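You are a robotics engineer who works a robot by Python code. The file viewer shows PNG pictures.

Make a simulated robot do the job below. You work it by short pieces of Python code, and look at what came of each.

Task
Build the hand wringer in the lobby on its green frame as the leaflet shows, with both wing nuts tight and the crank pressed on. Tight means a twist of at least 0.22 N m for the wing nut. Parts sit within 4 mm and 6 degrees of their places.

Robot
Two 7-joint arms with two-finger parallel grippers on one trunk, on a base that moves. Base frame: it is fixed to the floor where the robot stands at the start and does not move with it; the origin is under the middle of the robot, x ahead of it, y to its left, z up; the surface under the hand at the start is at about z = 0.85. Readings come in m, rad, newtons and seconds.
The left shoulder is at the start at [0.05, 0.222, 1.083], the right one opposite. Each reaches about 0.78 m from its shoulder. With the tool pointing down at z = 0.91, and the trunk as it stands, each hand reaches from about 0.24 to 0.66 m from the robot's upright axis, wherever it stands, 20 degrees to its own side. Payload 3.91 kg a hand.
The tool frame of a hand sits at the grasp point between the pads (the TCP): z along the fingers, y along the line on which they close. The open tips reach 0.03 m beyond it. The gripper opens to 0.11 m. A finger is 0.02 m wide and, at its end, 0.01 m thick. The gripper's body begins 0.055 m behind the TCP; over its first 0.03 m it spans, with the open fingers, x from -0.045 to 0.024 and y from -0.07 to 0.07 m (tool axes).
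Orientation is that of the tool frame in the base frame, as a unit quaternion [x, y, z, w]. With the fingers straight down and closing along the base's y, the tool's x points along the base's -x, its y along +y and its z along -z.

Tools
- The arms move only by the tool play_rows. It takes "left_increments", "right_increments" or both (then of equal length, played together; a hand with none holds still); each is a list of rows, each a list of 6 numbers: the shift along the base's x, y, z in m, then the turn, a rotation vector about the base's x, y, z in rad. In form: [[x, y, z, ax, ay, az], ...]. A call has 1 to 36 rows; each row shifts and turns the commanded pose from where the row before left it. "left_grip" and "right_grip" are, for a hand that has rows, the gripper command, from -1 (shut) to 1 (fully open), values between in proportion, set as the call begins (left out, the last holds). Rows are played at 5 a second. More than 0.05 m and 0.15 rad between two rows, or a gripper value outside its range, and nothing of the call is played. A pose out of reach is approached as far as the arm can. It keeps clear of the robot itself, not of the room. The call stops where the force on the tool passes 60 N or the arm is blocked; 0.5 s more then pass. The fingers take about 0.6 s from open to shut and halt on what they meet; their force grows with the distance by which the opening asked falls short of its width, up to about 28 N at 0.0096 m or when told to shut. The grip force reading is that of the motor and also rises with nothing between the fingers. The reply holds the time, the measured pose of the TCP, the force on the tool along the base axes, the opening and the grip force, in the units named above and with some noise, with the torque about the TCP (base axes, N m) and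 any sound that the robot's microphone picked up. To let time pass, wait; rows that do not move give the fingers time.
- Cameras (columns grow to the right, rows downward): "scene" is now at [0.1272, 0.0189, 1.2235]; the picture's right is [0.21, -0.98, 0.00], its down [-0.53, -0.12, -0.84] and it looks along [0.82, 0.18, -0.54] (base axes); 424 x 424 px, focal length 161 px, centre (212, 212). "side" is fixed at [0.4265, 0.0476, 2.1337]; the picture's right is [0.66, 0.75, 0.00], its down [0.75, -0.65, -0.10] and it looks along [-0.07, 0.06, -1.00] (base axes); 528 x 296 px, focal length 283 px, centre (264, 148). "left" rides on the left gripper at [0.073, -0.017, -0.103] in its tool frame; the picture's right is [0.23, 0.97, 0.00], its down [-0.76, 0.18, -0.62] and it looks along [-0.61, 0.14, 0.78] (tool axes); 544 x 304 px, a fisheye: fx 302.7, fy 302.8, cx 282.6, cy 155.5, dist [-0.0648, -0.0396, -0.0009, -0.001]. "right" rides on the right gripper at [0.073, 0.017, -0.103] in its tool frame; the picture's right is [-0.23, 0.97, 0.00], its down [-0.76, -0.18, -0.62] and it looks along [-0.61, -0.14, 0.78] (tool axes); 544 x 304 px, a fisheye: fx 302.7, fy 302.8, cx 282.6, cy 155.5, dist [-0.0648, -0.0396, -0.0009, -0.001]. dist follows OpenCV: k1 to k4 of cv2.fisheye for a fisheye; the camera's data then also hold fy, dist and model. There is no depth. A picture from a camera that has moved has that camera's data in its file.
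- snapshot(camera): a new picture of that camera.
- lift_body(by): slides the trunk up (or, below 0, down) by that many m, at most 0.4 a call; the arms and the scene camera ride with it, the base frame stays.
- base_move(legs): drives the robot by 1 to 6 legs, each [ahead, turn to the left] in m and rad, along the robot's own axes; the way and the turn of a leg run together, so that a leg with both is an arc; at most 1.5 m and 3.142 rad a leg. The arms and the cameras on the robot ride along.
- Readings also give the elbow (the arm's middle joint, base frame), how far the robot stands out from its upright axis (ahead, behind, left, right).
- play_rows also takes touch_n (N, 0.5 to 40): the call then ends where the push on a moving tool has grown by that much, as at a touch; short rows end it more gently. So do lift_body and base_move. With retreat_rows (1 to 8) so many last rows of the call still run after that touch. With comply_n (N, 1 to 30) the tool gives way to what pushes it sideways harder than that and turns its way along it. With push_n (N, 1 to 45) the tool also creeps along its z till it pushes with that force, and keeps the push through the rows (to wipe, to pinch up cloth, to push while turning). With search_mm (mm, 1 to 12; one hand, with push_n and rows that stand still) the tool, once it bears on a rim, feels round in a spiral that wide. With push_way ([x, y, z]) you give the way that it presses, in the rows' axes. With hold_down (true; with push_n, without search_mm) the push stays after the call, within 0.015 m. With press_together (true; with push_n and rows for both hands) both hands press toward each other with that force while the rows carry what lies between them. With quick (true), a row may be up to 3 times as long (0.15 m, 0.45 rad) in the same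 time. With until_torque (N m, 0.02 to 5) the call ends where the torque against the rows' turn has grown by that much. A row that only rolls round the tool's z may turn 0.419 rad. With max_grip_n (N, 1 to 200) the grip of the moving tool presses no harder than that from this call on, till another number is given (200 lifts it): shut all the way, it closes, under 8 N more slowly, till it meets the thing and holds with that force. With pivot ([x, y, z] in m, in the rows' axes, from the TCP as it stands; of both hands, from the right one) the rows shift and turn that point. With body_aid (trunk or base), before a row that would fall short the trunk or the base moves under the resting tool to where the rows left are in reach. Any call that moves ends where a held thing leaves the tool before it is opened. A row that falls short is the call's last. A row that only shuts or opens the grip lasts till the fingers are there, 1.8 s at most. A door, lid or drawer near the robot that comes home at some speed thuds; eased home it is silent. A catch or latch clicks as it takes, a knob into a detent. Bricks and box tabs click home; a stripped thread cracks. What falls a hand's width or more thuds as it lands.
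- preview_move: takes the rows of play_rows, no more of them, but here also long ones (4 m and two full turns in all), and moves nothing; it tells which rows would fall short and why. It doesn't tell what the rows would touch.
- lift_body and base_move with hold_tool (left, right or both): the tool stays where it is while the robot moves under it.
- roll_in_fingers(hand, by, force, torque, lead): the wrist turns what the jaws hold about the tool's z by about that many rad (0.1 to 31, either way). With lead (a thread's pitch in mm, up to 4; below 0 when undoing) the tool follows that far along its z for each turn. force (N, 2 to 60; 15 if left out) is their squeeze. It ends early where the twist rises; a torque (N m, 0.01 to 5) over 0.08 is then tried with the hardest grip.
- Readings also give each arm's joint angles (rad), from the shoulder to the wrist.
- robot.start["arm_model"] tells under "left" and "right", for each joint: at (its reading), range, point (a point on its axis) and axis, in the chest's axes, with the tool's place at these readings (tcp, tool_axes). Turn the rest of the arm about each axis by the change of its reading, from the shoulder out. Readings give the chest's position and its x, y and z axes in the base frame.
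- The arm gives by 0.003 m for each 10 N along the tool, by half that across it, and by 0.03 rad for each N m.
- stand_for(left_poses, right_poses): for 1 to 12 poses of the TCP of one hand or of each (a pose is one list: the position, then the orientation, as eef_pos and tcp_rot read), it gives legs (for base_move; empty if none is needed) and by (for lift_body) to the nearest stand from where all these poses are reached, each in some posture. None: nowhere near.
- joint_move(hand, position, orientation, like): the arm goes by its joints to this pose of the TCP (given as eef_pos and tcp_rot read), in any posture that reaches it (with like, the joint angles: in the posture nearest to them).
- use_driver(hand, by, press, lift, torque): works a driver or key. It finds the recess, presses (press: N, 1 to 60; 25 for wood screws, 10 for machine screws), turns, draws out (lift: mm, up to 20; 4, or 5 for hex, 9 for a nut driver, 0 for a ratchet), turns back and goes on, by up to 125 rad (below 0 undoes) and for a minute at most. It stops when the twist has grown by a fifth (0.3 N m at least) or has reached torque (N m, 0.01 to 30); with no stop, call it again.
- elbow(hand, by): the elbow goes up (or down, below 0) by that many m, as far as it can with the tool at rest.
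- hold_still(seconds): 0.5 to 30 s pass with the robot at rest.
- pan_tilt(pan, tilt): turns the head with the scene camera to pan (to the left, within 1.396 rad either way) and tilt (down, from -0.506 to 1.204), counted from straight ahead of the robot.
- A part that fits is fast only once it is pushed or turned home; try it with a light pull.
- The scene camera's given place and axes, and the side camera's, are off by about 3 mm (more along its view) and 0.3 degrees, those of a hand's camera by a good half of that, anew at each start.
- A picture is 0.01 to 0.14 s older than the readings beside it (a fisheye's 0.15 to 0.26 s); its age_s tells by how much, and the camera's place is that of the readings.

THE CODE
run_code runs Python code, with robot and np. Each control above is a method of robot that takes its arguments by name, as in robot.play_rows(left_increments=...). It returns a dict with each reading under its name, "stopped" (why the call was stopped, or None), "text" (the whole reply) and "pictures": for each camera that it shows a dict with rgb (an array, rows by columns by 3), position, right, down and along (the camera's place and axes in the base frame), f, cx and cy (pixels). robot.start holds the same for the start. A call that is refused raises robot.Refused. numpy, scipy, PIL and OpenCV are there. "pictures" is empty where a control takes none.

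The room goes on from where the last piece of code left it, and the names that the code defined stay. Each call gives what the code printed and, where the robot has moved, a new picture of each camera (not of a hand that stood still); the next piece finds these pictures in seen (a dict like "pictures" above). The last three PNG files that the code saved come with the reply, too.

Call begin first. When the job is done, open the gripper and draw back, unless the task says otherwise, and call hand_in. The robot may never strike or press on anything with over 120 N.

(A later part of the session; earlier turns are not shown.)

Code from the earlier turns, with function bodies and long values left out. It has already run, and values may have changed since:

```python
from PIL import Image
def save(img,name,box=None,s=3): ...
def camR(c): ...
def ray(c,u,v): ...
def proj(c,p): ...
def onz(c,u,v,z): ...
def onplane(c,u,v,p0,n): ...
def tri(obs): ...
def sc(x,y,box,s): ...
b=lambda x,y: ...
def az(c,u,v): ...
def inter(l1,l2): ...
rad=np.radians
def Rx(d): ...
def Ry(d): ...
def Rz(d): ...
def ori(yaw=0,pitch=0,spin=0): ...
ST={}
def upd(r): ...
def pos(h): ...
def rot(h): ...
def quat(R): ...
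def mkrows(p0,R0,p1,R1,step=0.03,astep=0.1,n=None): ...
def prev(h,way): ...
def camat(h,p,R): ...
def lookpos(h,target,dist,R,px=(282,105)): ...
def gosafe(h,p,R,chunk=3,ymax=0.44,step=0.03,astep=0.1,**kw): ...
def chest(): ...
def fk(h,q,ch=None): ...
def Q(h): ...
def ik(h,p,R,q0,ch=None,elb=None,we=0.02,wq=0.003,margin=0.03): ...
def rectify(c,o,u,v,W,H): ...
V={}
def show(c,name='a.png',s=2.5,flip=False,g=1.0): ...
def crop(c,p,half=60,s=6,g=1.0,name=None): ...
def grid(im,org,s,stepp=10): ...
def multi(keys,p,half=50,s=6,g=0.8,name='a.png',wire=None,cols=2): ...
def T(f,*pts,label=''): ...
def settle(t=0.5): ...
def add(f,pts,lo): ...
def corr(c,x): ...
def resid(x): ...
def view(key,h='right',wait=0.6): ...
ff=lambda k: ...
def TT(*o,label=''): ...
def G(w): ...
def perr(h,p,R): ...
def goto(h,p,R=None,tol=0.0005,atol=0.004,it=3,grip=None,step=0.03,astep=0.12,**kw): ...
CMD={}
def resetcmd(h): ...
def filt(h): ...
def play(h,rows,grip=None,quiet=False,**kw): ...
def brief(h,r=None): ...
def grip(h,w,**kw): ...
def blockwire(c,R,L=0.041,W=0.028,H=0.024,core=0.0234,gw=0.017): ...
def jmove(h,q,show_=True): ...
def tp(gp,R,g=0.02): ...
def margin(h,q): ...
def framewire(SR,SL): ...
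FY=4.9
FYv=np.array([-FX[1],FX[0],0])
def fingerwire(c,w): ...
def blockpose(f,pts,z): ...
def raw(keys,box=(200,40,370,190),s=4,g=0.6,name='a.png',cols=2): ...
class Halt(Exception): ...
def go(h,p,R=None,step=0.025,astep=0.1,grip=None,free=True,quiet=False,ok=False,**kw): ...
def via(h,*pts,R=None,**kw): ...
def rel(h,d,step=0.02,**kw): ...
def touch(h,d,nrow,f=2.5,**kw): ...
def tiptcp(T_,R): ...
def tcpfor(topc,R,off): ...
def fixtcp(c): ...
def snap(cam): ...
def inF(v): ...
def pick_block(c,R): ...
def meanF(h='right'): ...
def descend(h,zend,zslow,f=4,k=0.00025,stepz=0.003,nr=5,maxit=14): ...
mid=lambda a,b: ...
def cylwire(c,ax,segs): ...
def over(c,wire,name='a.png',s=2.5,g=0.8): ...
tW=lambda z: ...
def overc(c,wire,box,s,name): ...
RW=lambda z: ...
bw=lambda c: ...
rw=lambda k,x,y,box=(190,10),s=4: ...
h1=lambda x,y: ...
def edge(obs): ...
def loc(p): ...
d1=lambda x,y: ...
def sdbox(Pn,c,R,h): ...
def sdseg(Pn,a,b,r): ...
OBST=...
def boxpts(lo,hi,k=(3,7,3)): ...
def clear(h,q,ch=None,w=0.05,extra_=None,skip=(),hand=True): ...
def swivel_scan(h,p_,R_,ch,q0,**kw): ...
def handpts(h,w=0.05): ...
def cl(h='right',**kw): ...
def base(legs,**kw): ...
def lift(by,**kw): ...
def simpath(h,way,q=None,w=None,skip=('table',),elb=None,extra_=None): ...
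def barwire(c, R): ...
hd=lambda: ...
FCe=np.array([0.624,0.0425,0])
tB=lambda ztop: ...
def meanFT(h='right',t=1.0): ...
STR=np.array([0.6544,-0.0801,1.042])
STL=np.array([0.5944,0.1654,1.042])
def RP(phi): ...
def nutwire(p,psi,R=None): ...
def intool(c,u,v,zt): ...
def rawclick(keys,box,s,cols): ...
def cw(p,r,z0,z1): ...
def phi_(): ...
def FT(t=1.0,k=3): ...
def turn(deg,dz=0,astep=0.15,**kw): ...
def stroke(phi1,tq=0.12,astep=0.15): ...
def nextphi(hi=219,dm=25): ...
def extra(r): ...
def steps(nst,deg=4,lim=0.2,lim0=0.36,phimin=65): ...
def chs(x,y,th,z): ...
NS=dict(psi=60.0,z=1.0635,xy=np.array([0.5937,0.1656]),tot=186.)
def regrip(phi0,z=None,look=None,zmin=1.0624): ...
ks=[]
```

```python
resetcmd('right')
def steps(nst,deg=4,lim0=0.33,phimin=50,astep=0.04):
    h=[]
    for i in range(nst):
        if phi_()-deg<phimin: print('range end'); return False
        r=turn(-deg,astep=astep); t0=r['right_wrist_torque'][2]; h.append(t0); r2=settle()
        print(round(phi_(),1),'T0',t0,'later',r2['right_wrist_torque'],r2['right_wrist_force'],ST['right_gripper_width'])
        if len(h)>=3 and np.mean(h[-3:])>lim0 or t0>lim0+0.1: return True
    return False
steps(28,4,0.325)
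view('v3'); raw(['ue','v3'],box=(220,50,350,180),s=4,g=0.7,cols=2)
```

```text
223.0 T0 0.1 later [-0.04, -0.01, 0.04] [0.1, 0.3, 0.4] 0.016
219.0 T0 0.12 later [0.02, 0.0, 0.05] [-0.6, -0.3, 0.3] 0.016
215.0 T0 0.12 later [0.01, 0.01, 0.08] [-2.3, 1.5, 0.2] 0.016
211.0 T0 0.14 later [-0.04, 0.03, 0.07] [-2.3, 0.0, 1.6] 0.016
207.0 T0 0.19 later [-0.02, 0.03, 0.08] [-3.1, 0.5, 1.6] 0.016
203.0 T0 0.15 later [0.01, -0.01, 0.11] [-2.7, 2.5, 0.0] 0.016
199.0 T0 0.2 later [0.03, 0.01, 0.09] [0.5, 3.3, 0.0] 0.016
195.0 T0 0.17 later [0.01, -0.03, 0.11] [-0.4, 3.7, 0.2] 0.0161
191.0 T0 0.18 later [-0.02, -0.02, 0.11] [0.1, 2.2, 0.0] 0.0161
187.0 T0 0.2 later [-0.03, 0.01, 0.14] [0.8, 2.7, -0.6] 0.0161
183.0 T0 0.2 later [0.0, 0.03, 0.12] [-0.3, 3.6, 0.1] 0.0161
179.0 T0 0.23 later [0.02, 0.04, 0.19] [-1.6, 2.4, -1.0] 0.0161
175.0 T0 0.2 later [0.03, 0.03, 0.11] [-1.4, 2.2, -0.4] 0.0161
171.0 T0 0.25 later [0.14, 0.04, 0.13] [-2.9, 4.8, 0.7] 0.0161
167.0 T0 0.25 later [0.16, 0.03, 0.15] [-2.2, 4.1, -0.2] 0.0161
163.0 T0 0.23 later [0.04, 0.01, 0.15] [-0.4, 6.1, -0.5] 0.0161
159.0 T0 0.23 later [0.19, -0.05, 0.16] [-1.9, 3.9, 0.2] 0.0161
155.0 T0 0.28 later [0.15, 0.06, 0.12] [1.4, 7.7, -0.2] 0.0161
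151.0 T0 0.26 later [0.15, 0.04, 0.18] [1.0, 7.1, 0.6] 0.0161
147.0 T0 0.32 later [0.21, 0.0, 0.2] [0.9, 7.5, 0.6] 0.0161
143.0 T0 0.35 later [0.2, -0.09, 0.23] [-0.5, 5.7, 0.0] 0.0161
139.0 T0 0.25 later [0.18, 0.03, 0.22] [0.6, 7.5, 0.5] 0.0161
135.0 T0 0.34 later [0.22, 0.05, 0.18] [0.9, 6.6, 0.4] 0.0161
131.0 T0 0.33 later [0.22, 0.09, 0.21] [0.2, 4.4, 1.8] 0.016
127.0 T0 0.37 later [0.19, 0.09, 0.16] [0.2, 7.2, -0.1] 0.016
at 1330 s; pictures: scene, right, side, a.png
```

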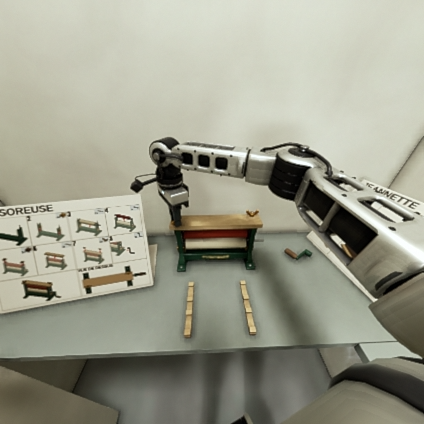

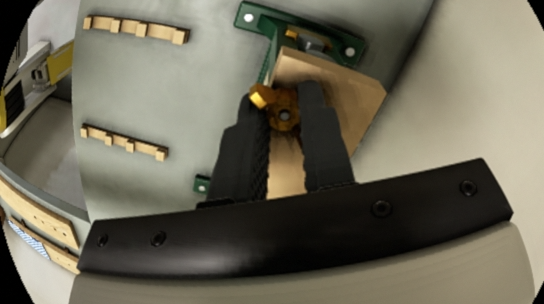

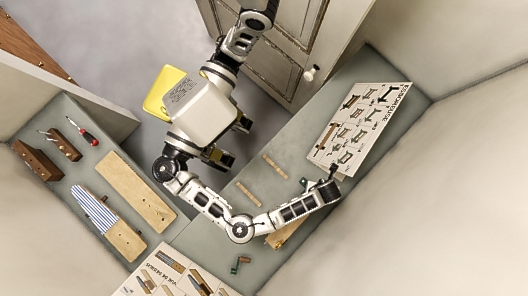

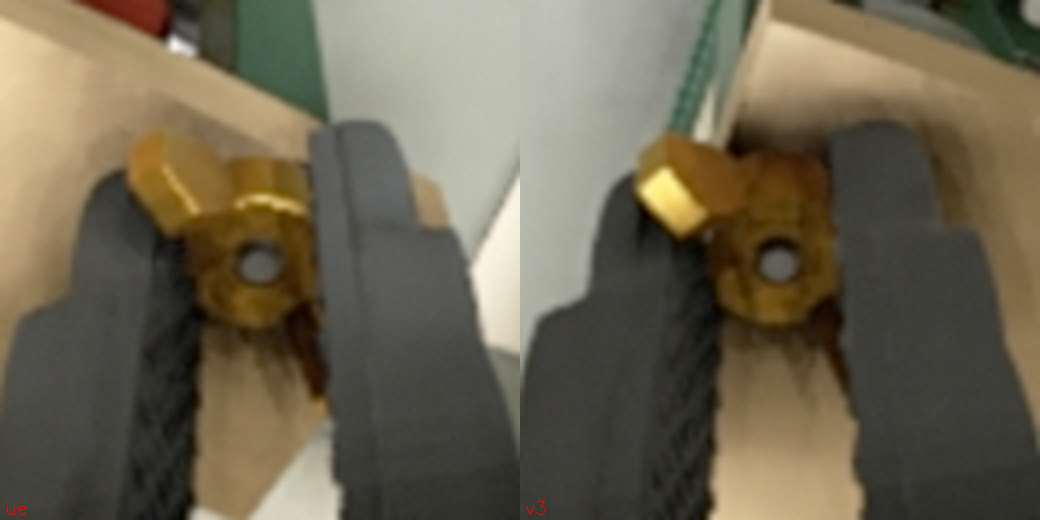

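```python
for i in range(4):
    r=play('right',[[0,0,0,0,0,-rad(0.35)]]*6,quiet=True); print(round(phi_(),1),r['right_wrist_torque'],r['right_wrist_force'])
play('right',[[0]*6]*4,grip=G(0.054),quiet=True); settle(); resetcmd('right')
go('right',[0.5937,0.1656,1.09],RP(phi_()),step=0.008,free=False,quiet=True)
go('right',[0.5937,0.1656,1.095],RP(185),astep=0.14)
view('v5')
f=multi(['v4','v5'],STL,half=60,s=6,g=0.7,cols=2)
a=crop(V['v4'],STR,50,7,0.7)[0]; b=crop(V['v5'],STL,50,7,0.7)[0]; Image.fromarray(np.hstack([a,b])).save('a.png')
```

```text
124.9 [0.13, 0.09, 0.31] [1.5, 7.0, 0.9]
122.8 [0.18, 0.01, 0.36] [1.4, 9.7, -0.1]
120.7 [0.16, 0.03, 0.32] [2.5, 8.0, 0.7]
118.6 [0.21, -0.16, 0.34] [1.8, 7.1, 0.9]
r t 1342.2 p [0.5908 0.1617 1.0964] dcmd [-1.5 -2.   0.7] z [ 0.006 -0.006 -1.   ] y [-0.068  0.998 -0.006] F [-0.3, 0.0, -0.4] T [-0.02, -0.02, 0.01] w 0.0546 0.1 elb [0.4981, -0.1102, 1.2508]
at 1343 s; pictures: scene, right, side, a.png
```

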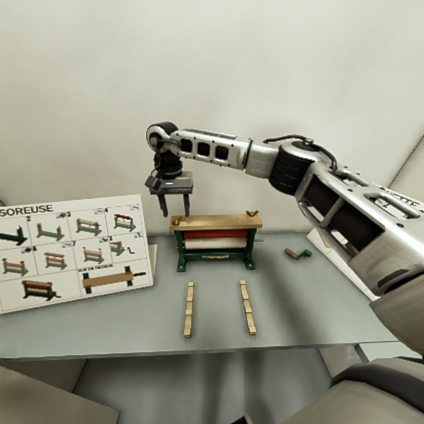

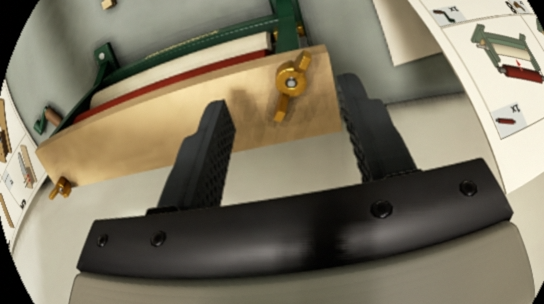

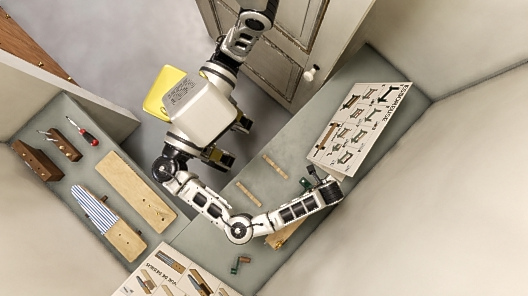

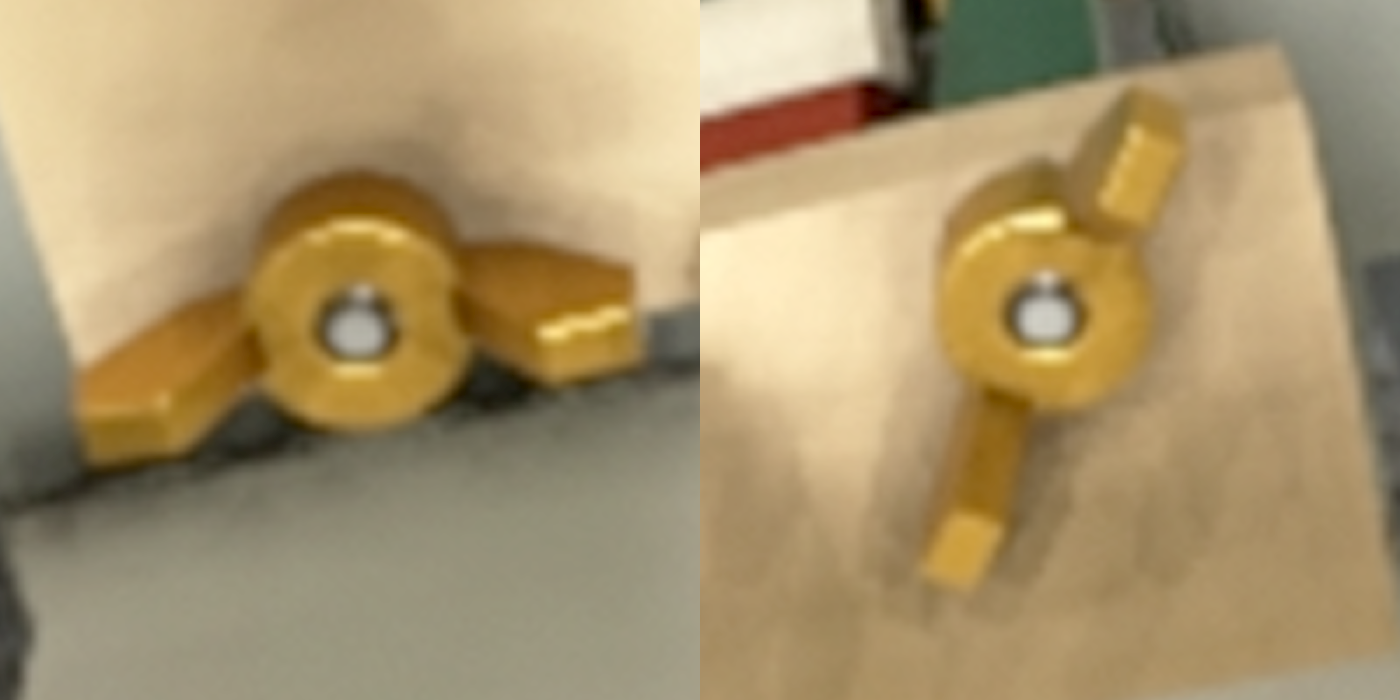

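```python
go('right',[0.6,0.14,1.115],RP(185),free=False,quiet=True,grip=G(0.058))
go('right',[0.6537,-0.0798,1.115],RP(185),free=False,quiet=True)
go('right',[0.6537,-0.0798,1.09],RP(185),step=0.012)
go('right',[0.6537,-0.0798,1.065],RP(185),step=0.008,touch_n=4)
view('w0')
play('right',[[0]*6]*2,grip=G(0.047),quiet=True); grip('right',0)
for i in range(3):
    r=play('right',[[0,0,0,0,0,-rad(0.6)]]*3,quiet=True); print(round(phi_(),1),r['right_wrist_torque'],r['right_wrist_force'],ST['right_gripper_width'])
    if r['right_wrist_torque'][2]>0.38: break
view('w1')
play('right',[[0]*6]*4,grip=G(0.058),quiet=True); settle(); resetcmd('right')
view('w2')
raw(['w0','w1','w2'],box=(200,50,370,180),s=3,g=0.7,cols=3)
```

```text
r t 1347.6 p [ 0.6541 -0.0817  1.0909] dcmd [ 0.3 -1.3  0.6] z [ 0.008 -0.01  -1.   ] y [-0.074  0.997 -0.01 ] F [0.3, -0.3, -0.4] T [0.03, -0.02, -0.02] w 0.0583 0.1 elb [0.4764, -0.3031, 1.2381] 
r t 1349.5 p [ 0.6556 -0.0796  1.0649] dcmd [ 1.4  0.1 -0.1] z [ 0.008 -0.01  -1.   ] y [-0.074  0.997 -0.01 ] F [-0.5, -0.3, -0.2] T [0.01, 0.01, -0.05] w 0.0583 0.1 elb [0.4763, -0.3036, 1.2302] 
r t 1352.1 p [ 0.6559 -0.0796  1.065 ] dcmd [1.7 0.1 0. ] z [ 0.002  0.    -1.   ] y [-0.084  0.996 -0.   ] F [0.9, 0.8, -0.7] T [-0.05, 0.02, 0.02] w 0.0426 27.8 elb [0.4755, -0.3054, 1.2275] 
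183.0 [-0.04, 0.06, 0.36] [0.5, 1.6, 0.0] 0.0426
181.2 [0.01, -0.02, 0.37] [2.4, 3.5, -0.6] 0.0426
179.4 [-0.04, 0.03, 0.38] [-0.3, 1.1, 0.2] 0.0426
at 1357 s; pictures: scene, right, side, a.png
```

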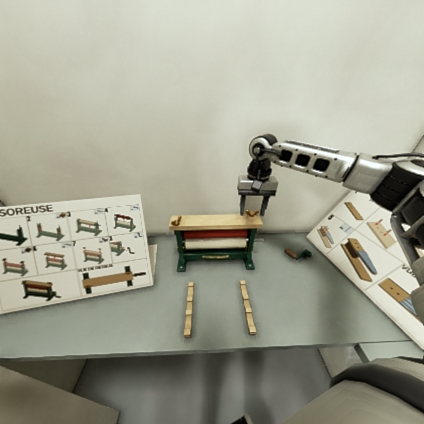

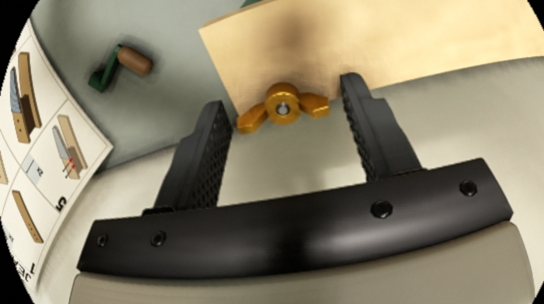

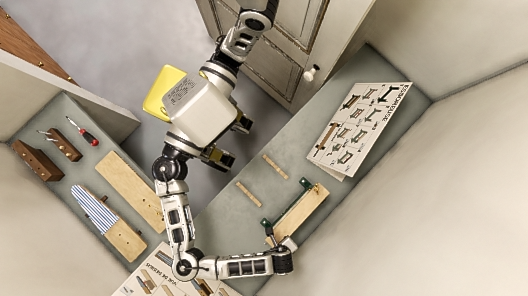

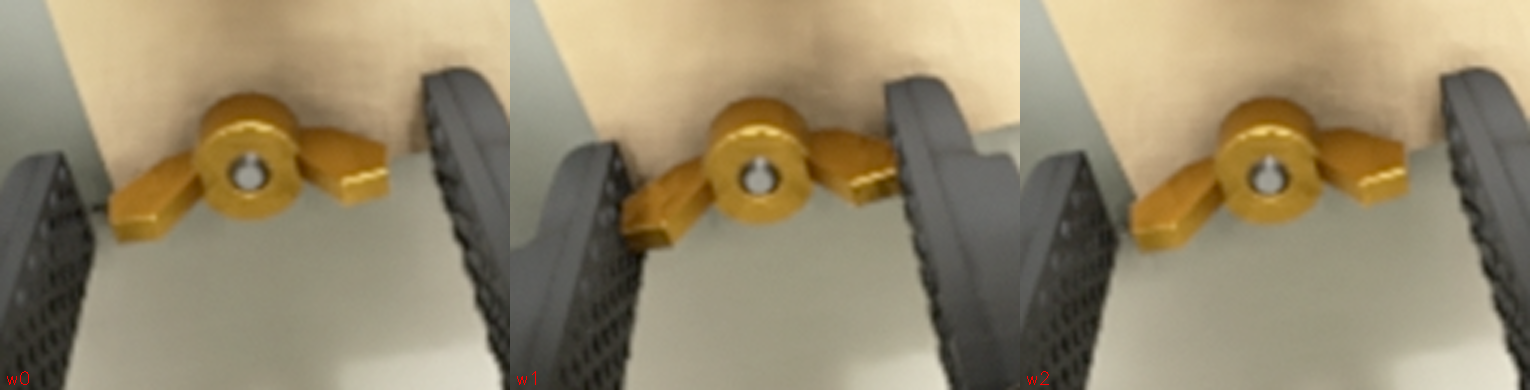

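```python
go('right',[0.6537,-0.0798,1.115],RP(180),step=0.012)
fk_=multi(['k1','k2'],np.array([0.652,-0.285,0.86]),half=85,s=5,g=0.7,cols=2)
```

```text
r t 1359.2 p [ 0.6531 -0.0793  1.1162] dcmd [-0.3  0.3  0.6] z [-0.002 -0.008 -1.   ] y [-0.002  1.    -0.008] F [-1.3, -0.3, -0.3] T [0.02, -0.01, 0.03] w 0.0577 0.1 elb [0.4764, -0.2995, 1.2477]
at 1359 s; pictures: scene, right, side, a.png
```

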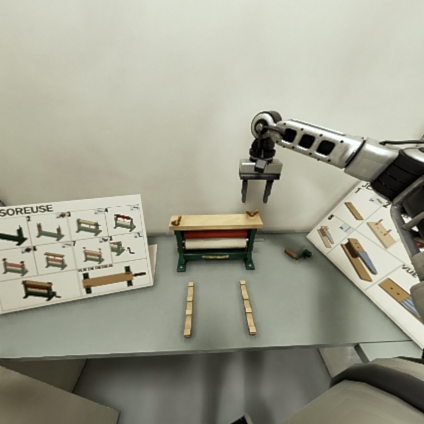

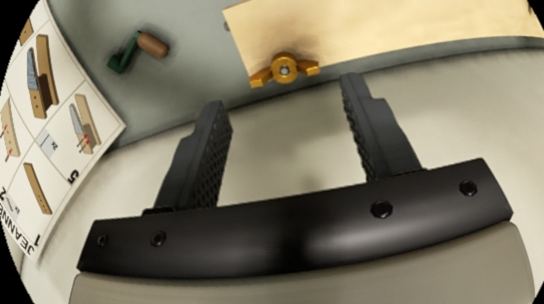

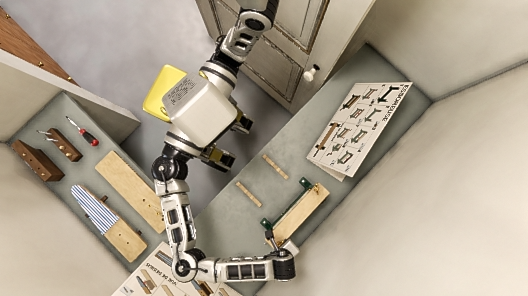

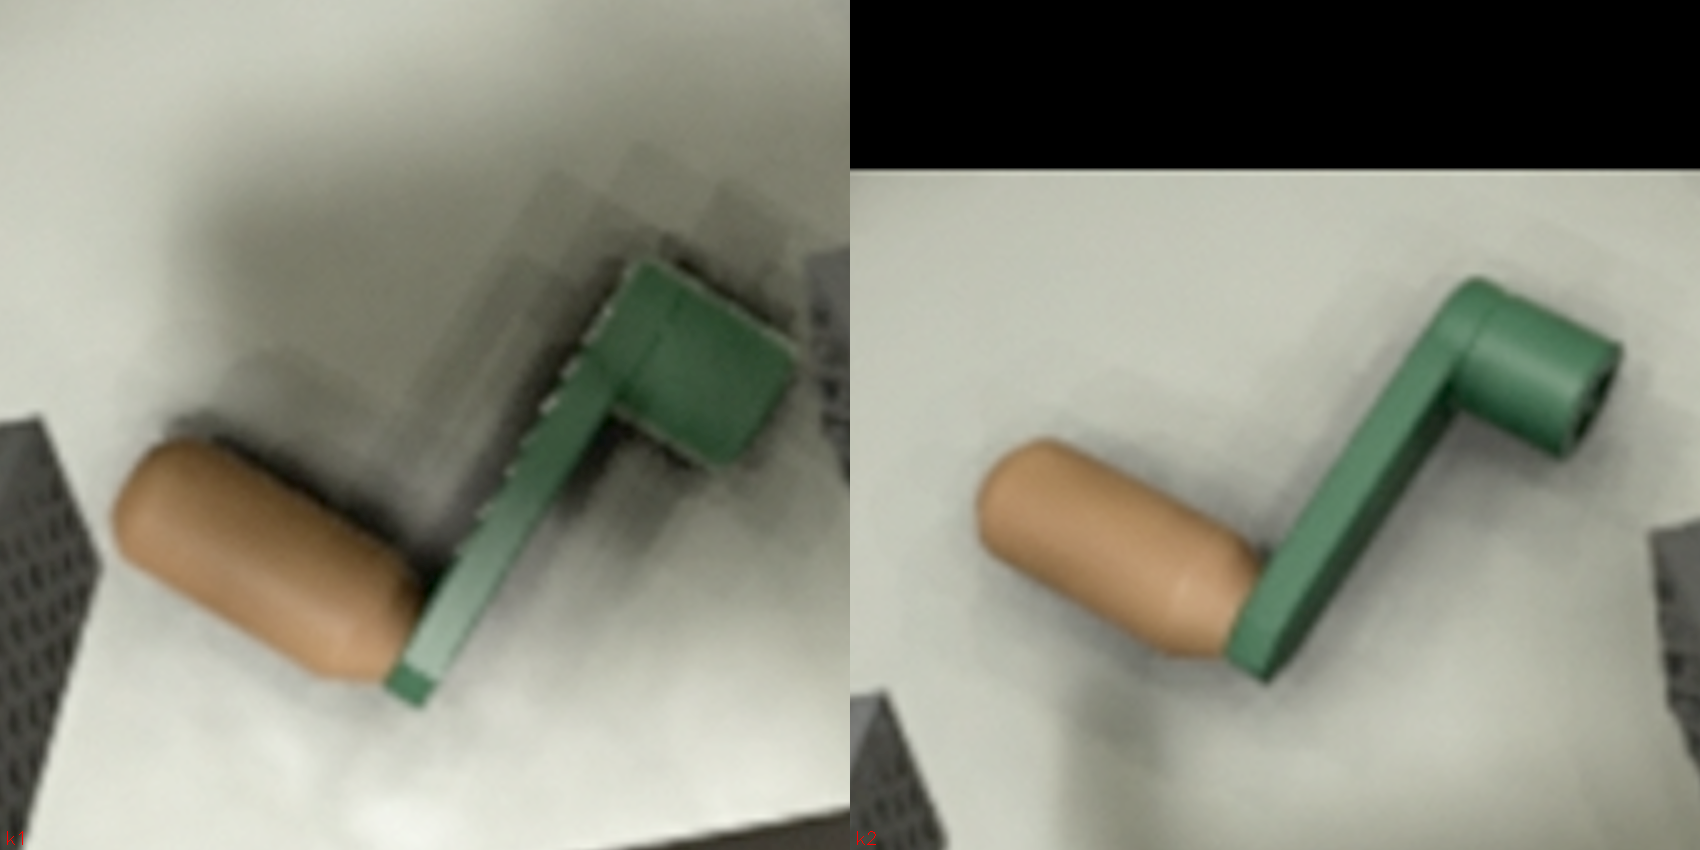

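```python
f=fk_
for nm_,x in [('hub back far',(643,258)),('hub mouth far',(800,356)),('hub mouth near',(723,470)),('hub/arm near',(612,403)),('arm end out',(385,688)),('arm end in',(418,710)),('handle tip',(124,478)),('h side1',(205,440)),('h side1b',(395,560)),('h side2',(125,555)),('h side2b',(325,675)),('arm in top',(443,675)),('arm out top',(403,660))]:
    print(nm_,onz(*f(*x),0.8605))
T(f,(124,478),(988,470),label='handle tip')
T(f,(762,413),(1597,402),label='mouth')
T(f,(401,699),(1246,670),label='arm end')
print([k for k in V.keys()])
```

```text
hub back far [ 0.6637 -0.323   0.8605]
hub mouth far [ 0.6427 -0.3392  0.8605]
hub mouth near [ 0.631  -0.3226  0.8605]
hub/arm near [ 0.6457 -0.3111  0.8605]
arm end out [ 0.6184 -0.2645  0.8605]
arm end in [ 0.6135 -0.2678  0.8605]
handle tip [ 0.6624 -0.2399  0.8605]
h side1 [ 0.6628 -0.2538  0.8605]
h side1b [ 0.6357 -0.2733  0.8605]
h side2 [ 0.6516 -0.2352  0.8605]
h side2b [ 0.6234 -0.2568  0.8605]
arm in top [ 0.6171 -0.2733  0.8605]
arm out top [ 0.6214 -0.2686  0.8605]
handle tip [ 0.6624 -0.2412  0.8644] [[-0.0, 0.0], [0.0, 0.0]]
mouth [ 0.6368 -0.3315  0.8618] [[0.9, -0.1], [-0.9, 0.1]]
arm end [ 0.616  -0.2671  0.8614] [[1.1, -0.2], [-1.2, 0.1]]
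['p1', 'b1a', 'w1a', 'w1b', 'c1', 'c2', 'c3', 'c4', 'c5', 'fr1', 'fr2', 'fr3', 'tips', 'g1', 'body', 'fr4', 'fl1', 'fl2', 'h1', 'h2', 'h3', 'd1', 'g2', 't0', 't1', 't2', 't3', 't4', 't5', 't6', 'r1', 'r2', 'r3', 'r4', 'i0', 'i1', 'i2', 'i3', 'i4', 'j0', 'g3', 'k0', 'k1', 'k2', 'r5', 'r6', 'r7', 'i5', 'i6', 'i7', 'i8', 'j1', 'L1', 'L2', 'M1', 'R2', 'R1', 'wg', 'wh', 'w2', 'w3', 'w4', 'w5', 'cL', 'cR', 'g4', 'm0', 'm1', 'm2', 'm3', 'm4', 'm5', 'm6', 'm7', 'g5', 'n0', 'n1', 'n2', 'n3', 'n4', 'n5', 'n6', 'n7', 'N1', 'N2', 'N3', 'B1', 'B2', 'K0', 'K1', 'K2', 'bg', 'bg1', 'bg2', 'bg3', 'bg4', 'bg5', 'bp0', 'bp1', 'b1', 's_a', 's_m', 's_b', 's_c', 'u0', 'u1', 'u2', 'u3', 'u4', 'u5', 'ue', 'v0', 'v1', 'v2', 'v3', 'v4', 'v5', 'w0', 'w1']
at 1359 s; pictures: none, as the robot has not moved
```

```python
SPG=np.array([0.639,-0.134,0.930])
OBST['frame']=lambda X:np.minimum.reduce([sdbox(X,np.r_[FCe[:2],0.93],Rz(FY),np.array([0.03,0.137,0.08])),sdbox(X,np.r_[FCe[:2],1.022],Rz(FY),np.array([0.03,0.147,0.009])),
   sdbox(X,np.r_[STR[:2],1.041],Rz(FY),np.array([0.01,0.022,0.011])),sdbox(X,np.r_[STL[:2],1.041],Rz(FY),np.array([0.022,0.022,0.011])),sdbox(X,np.r_[FCe[:2],0.855],Rz(FY),np.array([0.06,0.14,0.006]))])
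Ra=ori(94.9,25,-180); Rb=ori(45,55,-180); Rc_=ori(94.9,60,-180)
pa=lookpos('right',SPG,0.19,Ra,px=(282,80)); pb=lookpos('right',SPG,0.19,Rb,px=(282,80)); pc=lookpos('right',SPG,0.19,Rc_,px=(282,70))
print(pa,pb,pc)
way=[([0.62,-0.2,1.115],RP(120)),(pa+[0,-0.03,0.06],Ra),(pa,Ra),(pc,Rc_),(pb,Rb)]
simpath('right',way,w=0.058)
```

```text
[ 0.6427 -0.1596  0.9967] [ 0.6007 -0.1744  0.9748] [ 0.6446 -0.1981  0.9661]
[ 0.62  -0.2    1.115] err 0.0 elb [ 0.41 -0.39  1.23] lim 6 0.19 worst (0.033, 'frame', 'hand') end [(0.076, 'frame', 'hand'), (0.089, 'wallB', 'hand'), (0.18, 'leaflet2', 'elbow')]
[ 0.643 -0.19   1.057] err 0.0 elb [ 0.39 -0.4   1.21] lim 6 0.58 worst (0.065, 'frame', 'hand') end [(0.065, 'frame', 'hand'), (0.071, 'wallB', 'hand'), (0.161, 'leaflet2', 'elbow')]
[ 0.643 -0.16   0.997] err 0.0 elb [ 0.41 -0.39  1.2 ] lim 6 0.76 worst (0.045, 'frame', 'hand') end [(0.045, 'frame', 'hand'), (0.068, 'wallB', 'hand'), (0.161, 'leaflet2', 'elbow')]
[ 0.645 -0.198  0.966] err 0.0 elb [ 0.4  -0.4   1.17] lim 6 0.75 worst (0.05, 'frame', 'hand') end [(0.067, 'leaflet2', 'wrist'), (0.07, 'wallB', 'hand'), (0.074, 'frame', 'hand')]
[ 0.601 -0.174  0.975] err 0.0002 elb [ 0.32 -0.44  1.25] lim 4 0.42 worst (0.031, 'frame', 'hand') end [(0.031, 'frame', 'hand'), (0.12, 'wallB', 'hand'), (0.169, 'leaflet2', 'elbow')]
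at 1359 s; pictures: none, as the robot has not moved
```

```python
go('right',*way[0],free=False,quiet=True); go('right',*way[1],free=False,quiet=True)
go('right',pa,Ra); view('sp1')
go('right',pc,Rc_); view('sp2')
go('right',pb,Rb); view('sp3')
Rd_=ori(45,75,-180); pd=np.array([0.585,-0.19,0.93])
simpath('right',[(pd,Rd_)],skip=())
f=multi(['sp1','sp2','sp3'],SPG+0.012*FYv,half=60,s=7,g=0.7,cols=2)
```

```text
r t 1365.1 p [ 0.6455 -0.1593  0.9953] dcmd [ 1.9  0.2 -0.9] z [-0.034  0.424 -0.905] y [0.997 0.082 0.001] F [0.0, 0.6, -0.5] T [-0.02, 0.01, -0.01] w 0.0577 0.0 elb [0.4076, -0.3911, 1.2026] 
r t 1367.9 p [ 0.6454 -0.1994  0.9651] dcmd [ 0.6 -1.  -0.8] z [-0.069  0.863 -0.501] y [0.997 0.082 0.005] F [0.0, -0.7, -0.5] T [0.04, -0.03, -0.01] w 0.0577 0.1 elb [0.396, -0.4011, 1.1718] 
r t 1372.0 p [ 0.6017 -0.1728  0.9745] dcmd [ 0.8  1.3 -0.3] z [ 0.578  0.58  -0.574] y [ 0.706 -0.708 -0.004] F [-0.1, -0.4, -0.3] T [-0.02, -0.02, -0.02] w 0.0577 0.1 elb [0.3228, -0.4457, 1.2559] 
[ 0.585 -0.19   0.93 ] err 0.0 elb [ 0.33 -0.44  1.21] lim 4 0.6 worst (0.037, 'frame', 'hand') end [(0.05, 'table', 'hand'), (0.051, 'frame', 'hand'), (0.111, 'leaflet2', 'wrist')]
at 1373 s; pictures: scene, right, side, a.png
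```

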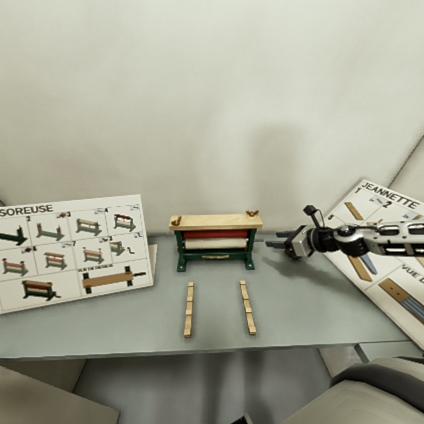

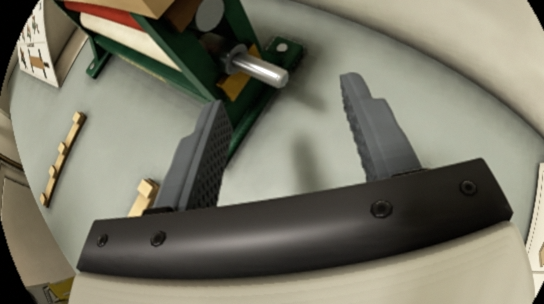

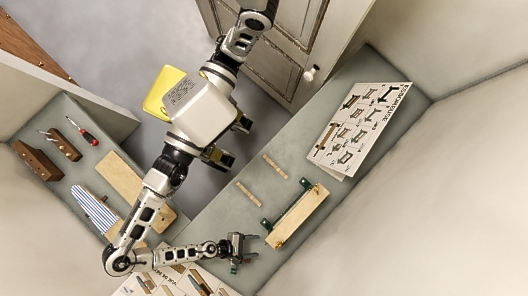

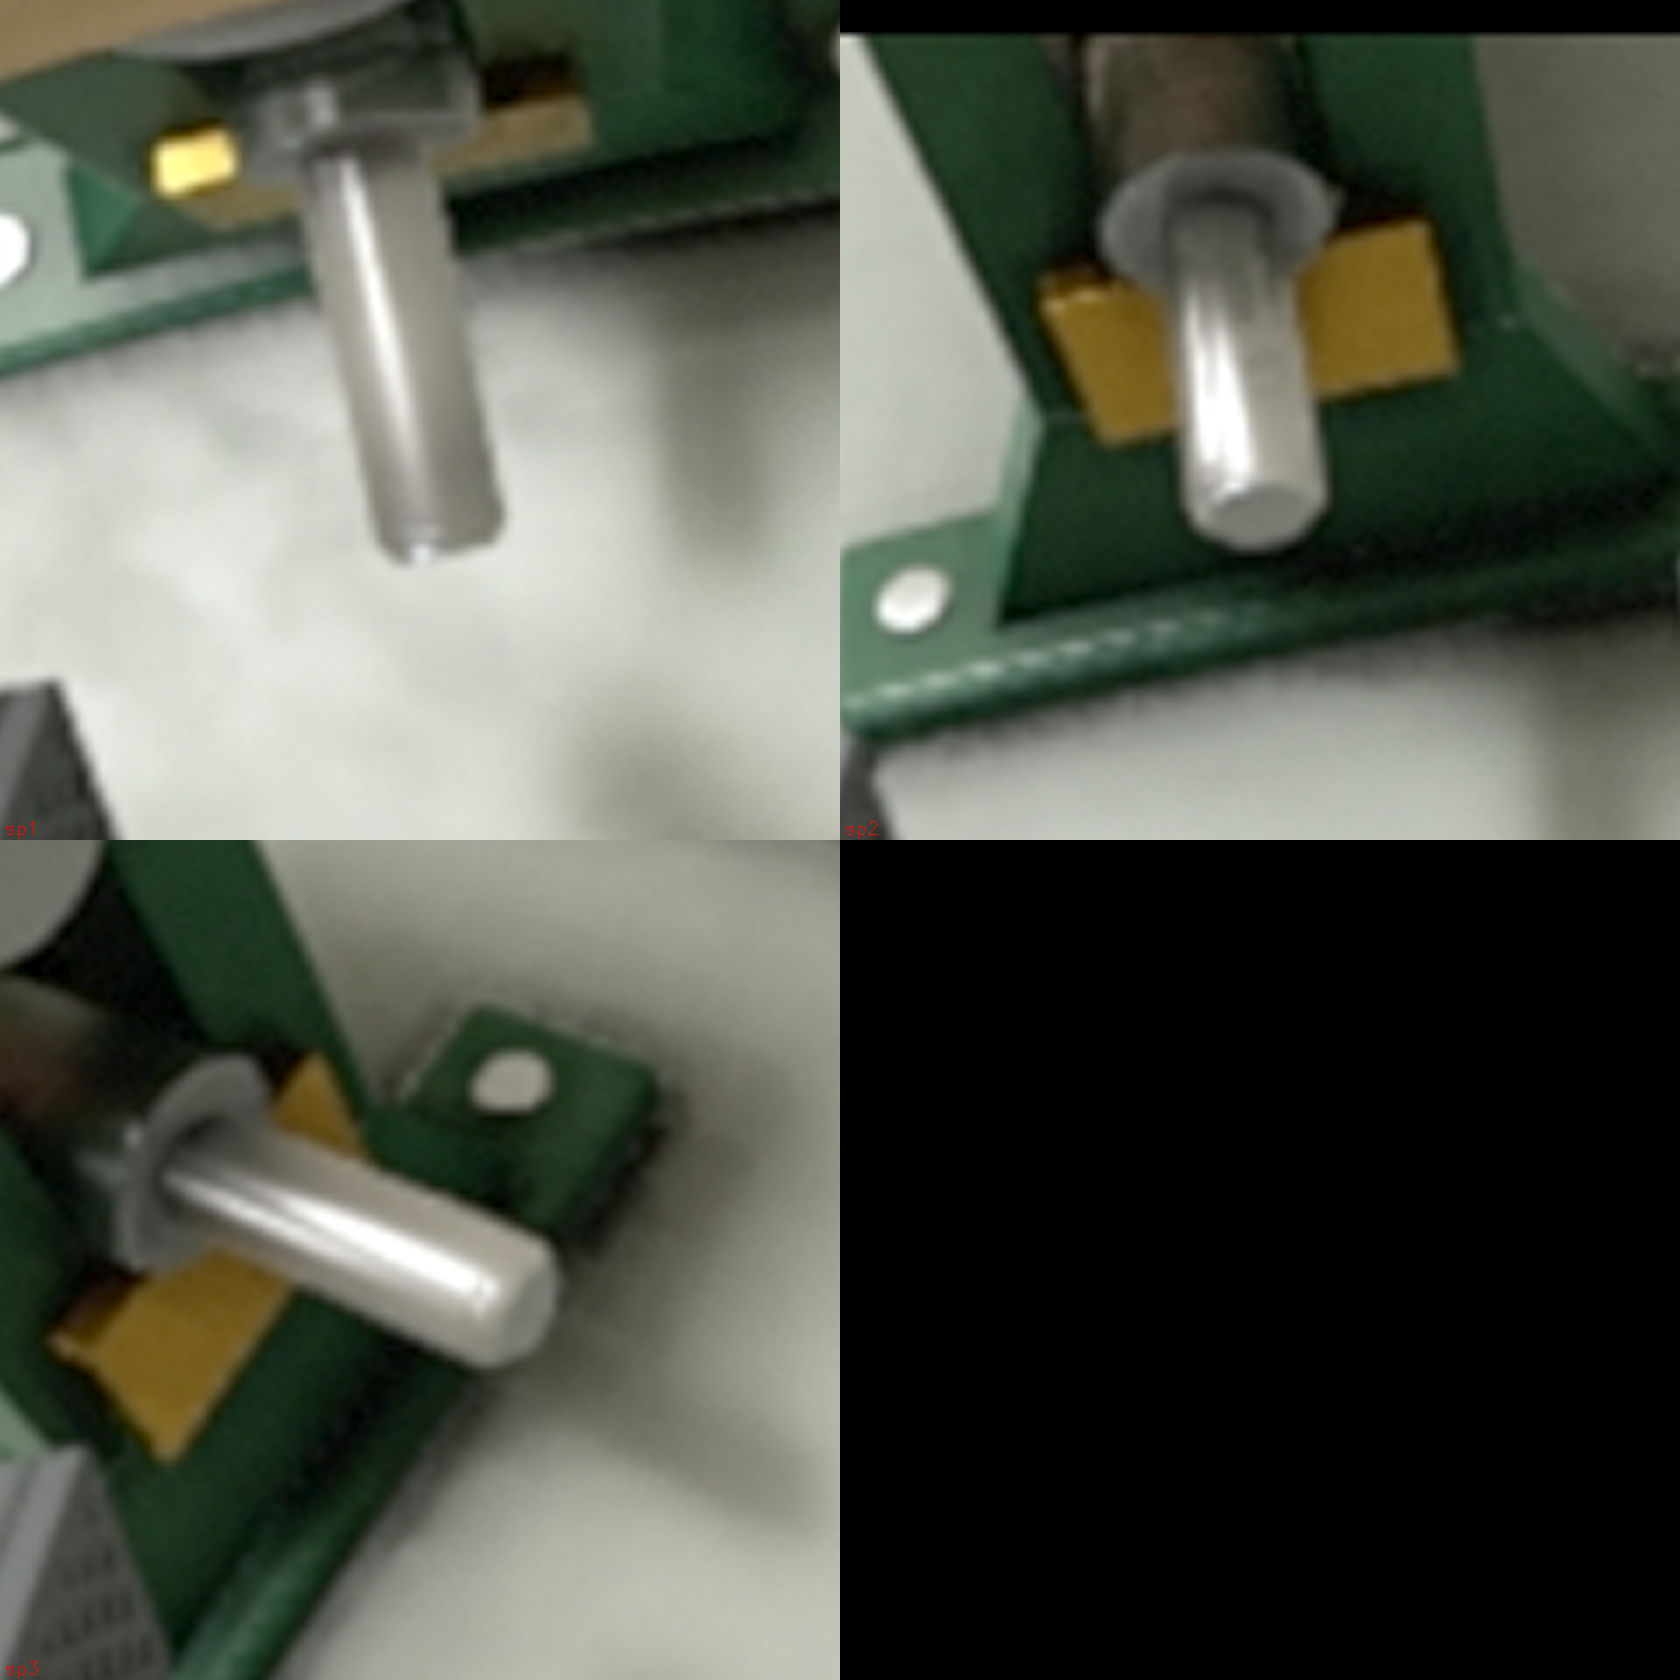

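```python
tS=T(f,(445,553),(1260,520),(526,1312),label='tip'); rS=T(f,(368,150),(1222,228),(190,1162),label='root')
obsS=[f(445,553),f(1260,520),f(526,1312)]
go('right',pd,Rd_); view('sp4')
f4=multi(['sp4'],SPG+0.012*FYv,half=60,s=8,g=0.7,cols=1)
KM=np.array([0.6368,-0.3310,0.8603]); KA=np.array([np.cos(rad(217.6)),np.sin(rad(217.6)),0]); KB=np.array([np.cos(rad(127.6)),np.sin(rad(127.6)),0])
pg=KM-0.0235*KA+0.029*KB; pg[2]=0.8815; print(pg)
way=[([0.57,-0.22,0.99],ori(70,40,-180)),([pg[0]-0.02,pg[1],0.97],RP(127.6)),([pg[0],pg[1],0.92],RP(127.6)),(pg,RP(127.6))]
simpath('right',way,w=0.035)
```

```text
tip [ 0.6382 -0.1342  0.9312] [[-0.7, 0.3], [0.9, -0.1], [-0.2, 0.0]]
root [ 0.6356 -0.0965  0.9317] [[-1.7, -0.3], [0.8, -0.1], [0.9, -0.2]]
r t 1375.3 p [ 0.5859 -0.1881  0.9301] dcmd [0.7 1.5 0.1] z [ 0.684  0.681 -0.261] y [ 0.705 -0.709 -0.   ] F [0.0, 0.5, -0.3] T [-0.03, -0.02, 0.04] w 0.0577 0.0 elb [0.334, -0.4425, 1.2107] 
[ 0.6377 -0.2937  0.8815]
[ 0.57 -0.22  0.99] err 0.0 elb [ 0.39 -0.33  1.39] lim 2 0.22 worst (0.062, 'frame', 'hand') end [(0.103, 'frame', 'hand'), (0.158, 'wallB', 'hand'), (0.159, 'leaflet2', 'wrist')]
[ 0.618 -0.294  0.97 ] err 0.0302 elb [ 0.45 -0.26  1.37] lim 2 0.03 worst (0.085, 'leaflet2', 'hand') end [(0.085, 'leaflet2', 'hand'), (0.106, 'wallB', 'hand'), (0.126, 'frame', 'hand')]
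[ 0.638 -0.294  0.92 ] err 0.0186 elb [ 0.47 -0.25  1.33] lim 2 0.03 worst (0.066, 'leaflet2', 'hand') end [(0.066, 'leaflet2', 'hand'), (0.086, 'wallB', 'hand'), (0.11, 'frame', 'hand')]
[ 0.638 -0.294  0.882] err 0.0118 elb [ 0.48 -0.24  1.3 ] lim 2 0.03 worst (0.063, 'leaflet2', 'hand') end [(0.063, 'leaflet2', 'hand'), (0.084, 'wallB', 'hand'), (0.104, 'frame', 'hand')]
at 1376 s; pictures: scene, right, side, a.png
```

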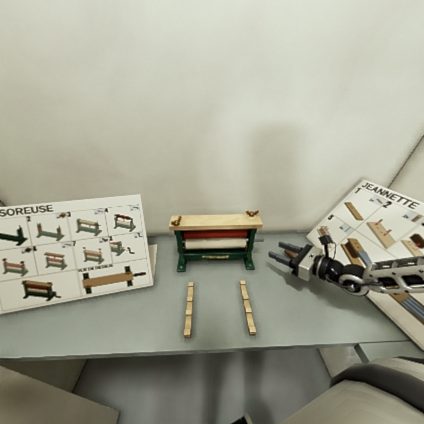

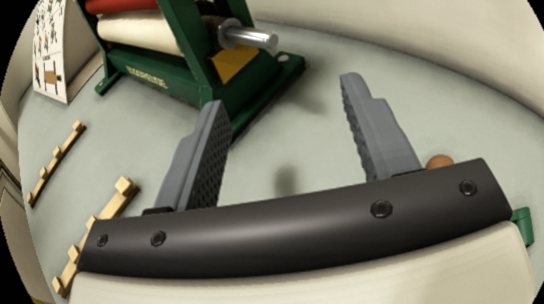

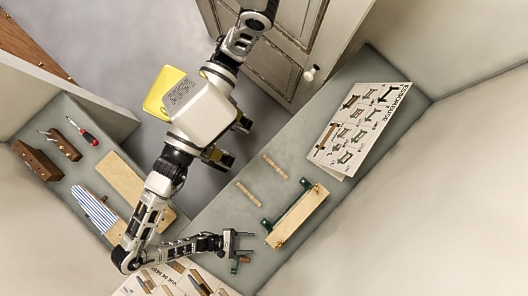

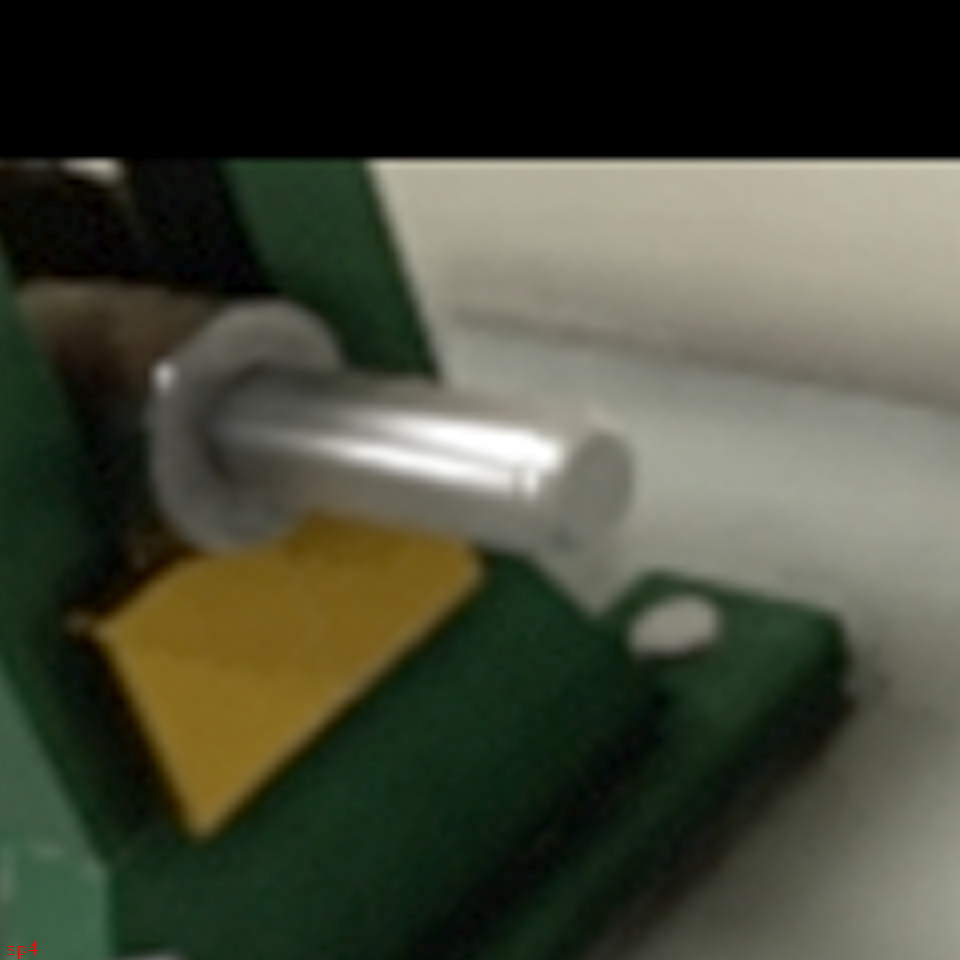

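```python
print(tri(obsS+[f4(594,487)])); print(Q('right'))
way=[(pb,Rb),([0.61,-0.22,1.0],ori(70,30,-180)),([pg[0]-0.02,pg[1],0.97],RP(127.6)),([pg[0],pg[1],0.92],RP(127.6)),(pg,RP(127.6))]
simpath('right',way,w=0.035)
prev('right',way)
```

```text
(array([ 0.6383, -0.1345,  0.9318]), [[-0.6, 0.7], [0.9, -0.4], [-0.0, -0.4], [-0.3, 0.5]])
[ 0.117  1.628 -1.077  1.918 -1.77  -0.649 -0.11 ]
[ 0.601 -0.174  0.975] err 0.0001 elb [ 0.34 -0.43  1.28] lim 4 0.42 worst (0.037, 'frame', 'hand') end [(0.037, 'frame', 'hand'), (0.128, 'wallB', 'hand'), (0.183, 'leaflet2', 'hand')]
[ 0.61 -0.22  1.  ] err 0.0 elb [ 0.33 -0.44  1.24] lim 4 0.71 worst (0.047, 'frame', 'hand') end [(0.09, 'frame', 'hand'), (0.113, 'wallB', 'hand'), (0.159, 'leaflet2', 'elbow')]
[ 0.618 -0.294  0.97 ] err 0.0 elb [ 0.36 -0.43  1.18] lim 6 0.49 worst (0.093, 'frame', 'hand') end [(0.096, 'frame', 'hand'), (0.1, 'wallB', 'hand'), (0.112, 'leaflet2', 'hand')]
[ 0.638 -0.294  0.92 ] err 0.0 elb [ 0.38 -0.41  1.15] lim 6 0.55 worst (0.08, 'wallB', 'hand') end [(0.08, 'wallB', 'hand'), (0.082, 'leaflet2', 'hand'), (0.087, 'frame', 'hand')]
[ 0.638 -0.294  0.882] err 0.0 elb [ 0.38 -0.4   1.13] lim 6 0.63 worst (0.074, 'leaflet2', 'hand') end [(0.074, 'leaflet2', 'hand'), (0.08, 'wallB', 'hand'), (0.087, 'frame', 'hand')]
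11 rows: every row is in reach
at 1376 s; pictures: scene, side
```

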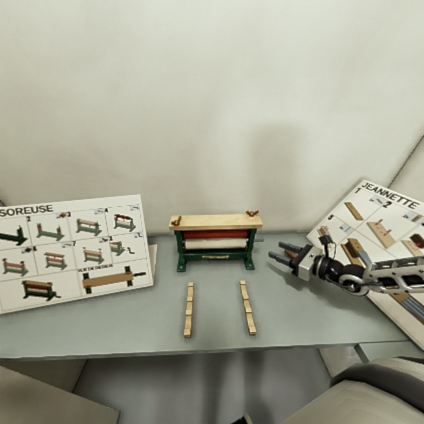

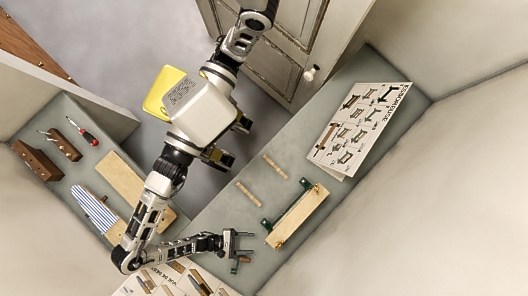

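```python
SPG=np.array([0.6383,-0.1344,0.9315])
for p_,R_ in way[:3]:
    go('right',p_,R_,free=False,quiet=True); print(Q('right'),ST['right_elbow']); cl()
go('right',[pg[0],pg[1],0.912],RP(127.6),grip=G(0.028),step=0.015); view('k3')
def crankwire(M,A,B):
    N=np.cross(A,B); t=np.linspace(0,2*np.pi,25); W=[]
    def circ(c,r): return c+r*(np.outer(np.cos(t),B)+np.outer(np.sin(t),N))
    W+=[circ(M,0.0102),circ(M,0.0055),circ(M-0.0205*A,0.0102),circ(M-0.0265*A,0.0102)]
    for s in (1,-1): W.append(np.array([M+s*0.0102*B,M+s*0.0102*B-0.0265*A]))
    for d in (0.0205,0.0265): W.append(np.array([M-d*A+0.009*N,M-d*A+0.056*B+0.008*N,M-d*A+0.065*B,M-d*A+0.056*B-0.008*N,M-d*A-0.009*N]))
    H=M+0.056*B; W+=[circ(H-0.036*A,0.0105),circ(H-0.068*A,0.0105)]
    for s in (1,-1): W.append(np.array([H+s*0.0105*B-0.036*A,H+s*0.0105*B-0.068*A]))
    return W
f=multi(['k1','k3'],pg-[0,0,0.02],half=85,s=5,g=0.7,cols=2,wire=crankwire(KM,KA,KB))
```

```text
[ 0.11   1.819 -0.787  2.087 -1.206 -0.105 -0.443] [0.3312, -0.4354, 1.2709]
clear [(0.032, 'frame', 'hand'), (0.1, 'table', 'hand'), (0.119, 'wallB', 'hand')]
[ 0.602  1.663 -0.82   1.796 -1.157  0.951 -0.824] [0.329, -0.4457, 1.231]
clear [(0.088, 'frame', 'hand'), (0.112, 'wallB', 'hand'), (0.12, 'table', 'hand')]
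[ 0.67   1.461 -0.752  1.641 -1.662  1.501 -1.681] [0.3627, -0.426, 1.1841]
clear [(0.092, 'table', 'hand'), (0.095, 'frame', 'hand'), (0.099, 'wallB', 'hand')]
r t 1384.0 p [ 0.637  -0.2909  0.9101] dcmd [-0.6  2.2 -1.5] z [-0.001 -0.002 -1.   ] y [ 0.793  0.609 -0.002] F [-0.8, -0.8, -0.5] T [-0.04, -0.03, 0.0] w 0.0277 0.2 elb [0.3789, -0.4121, 1.1509]
at 1385 s; pictures: scene, right, side, a.png
```

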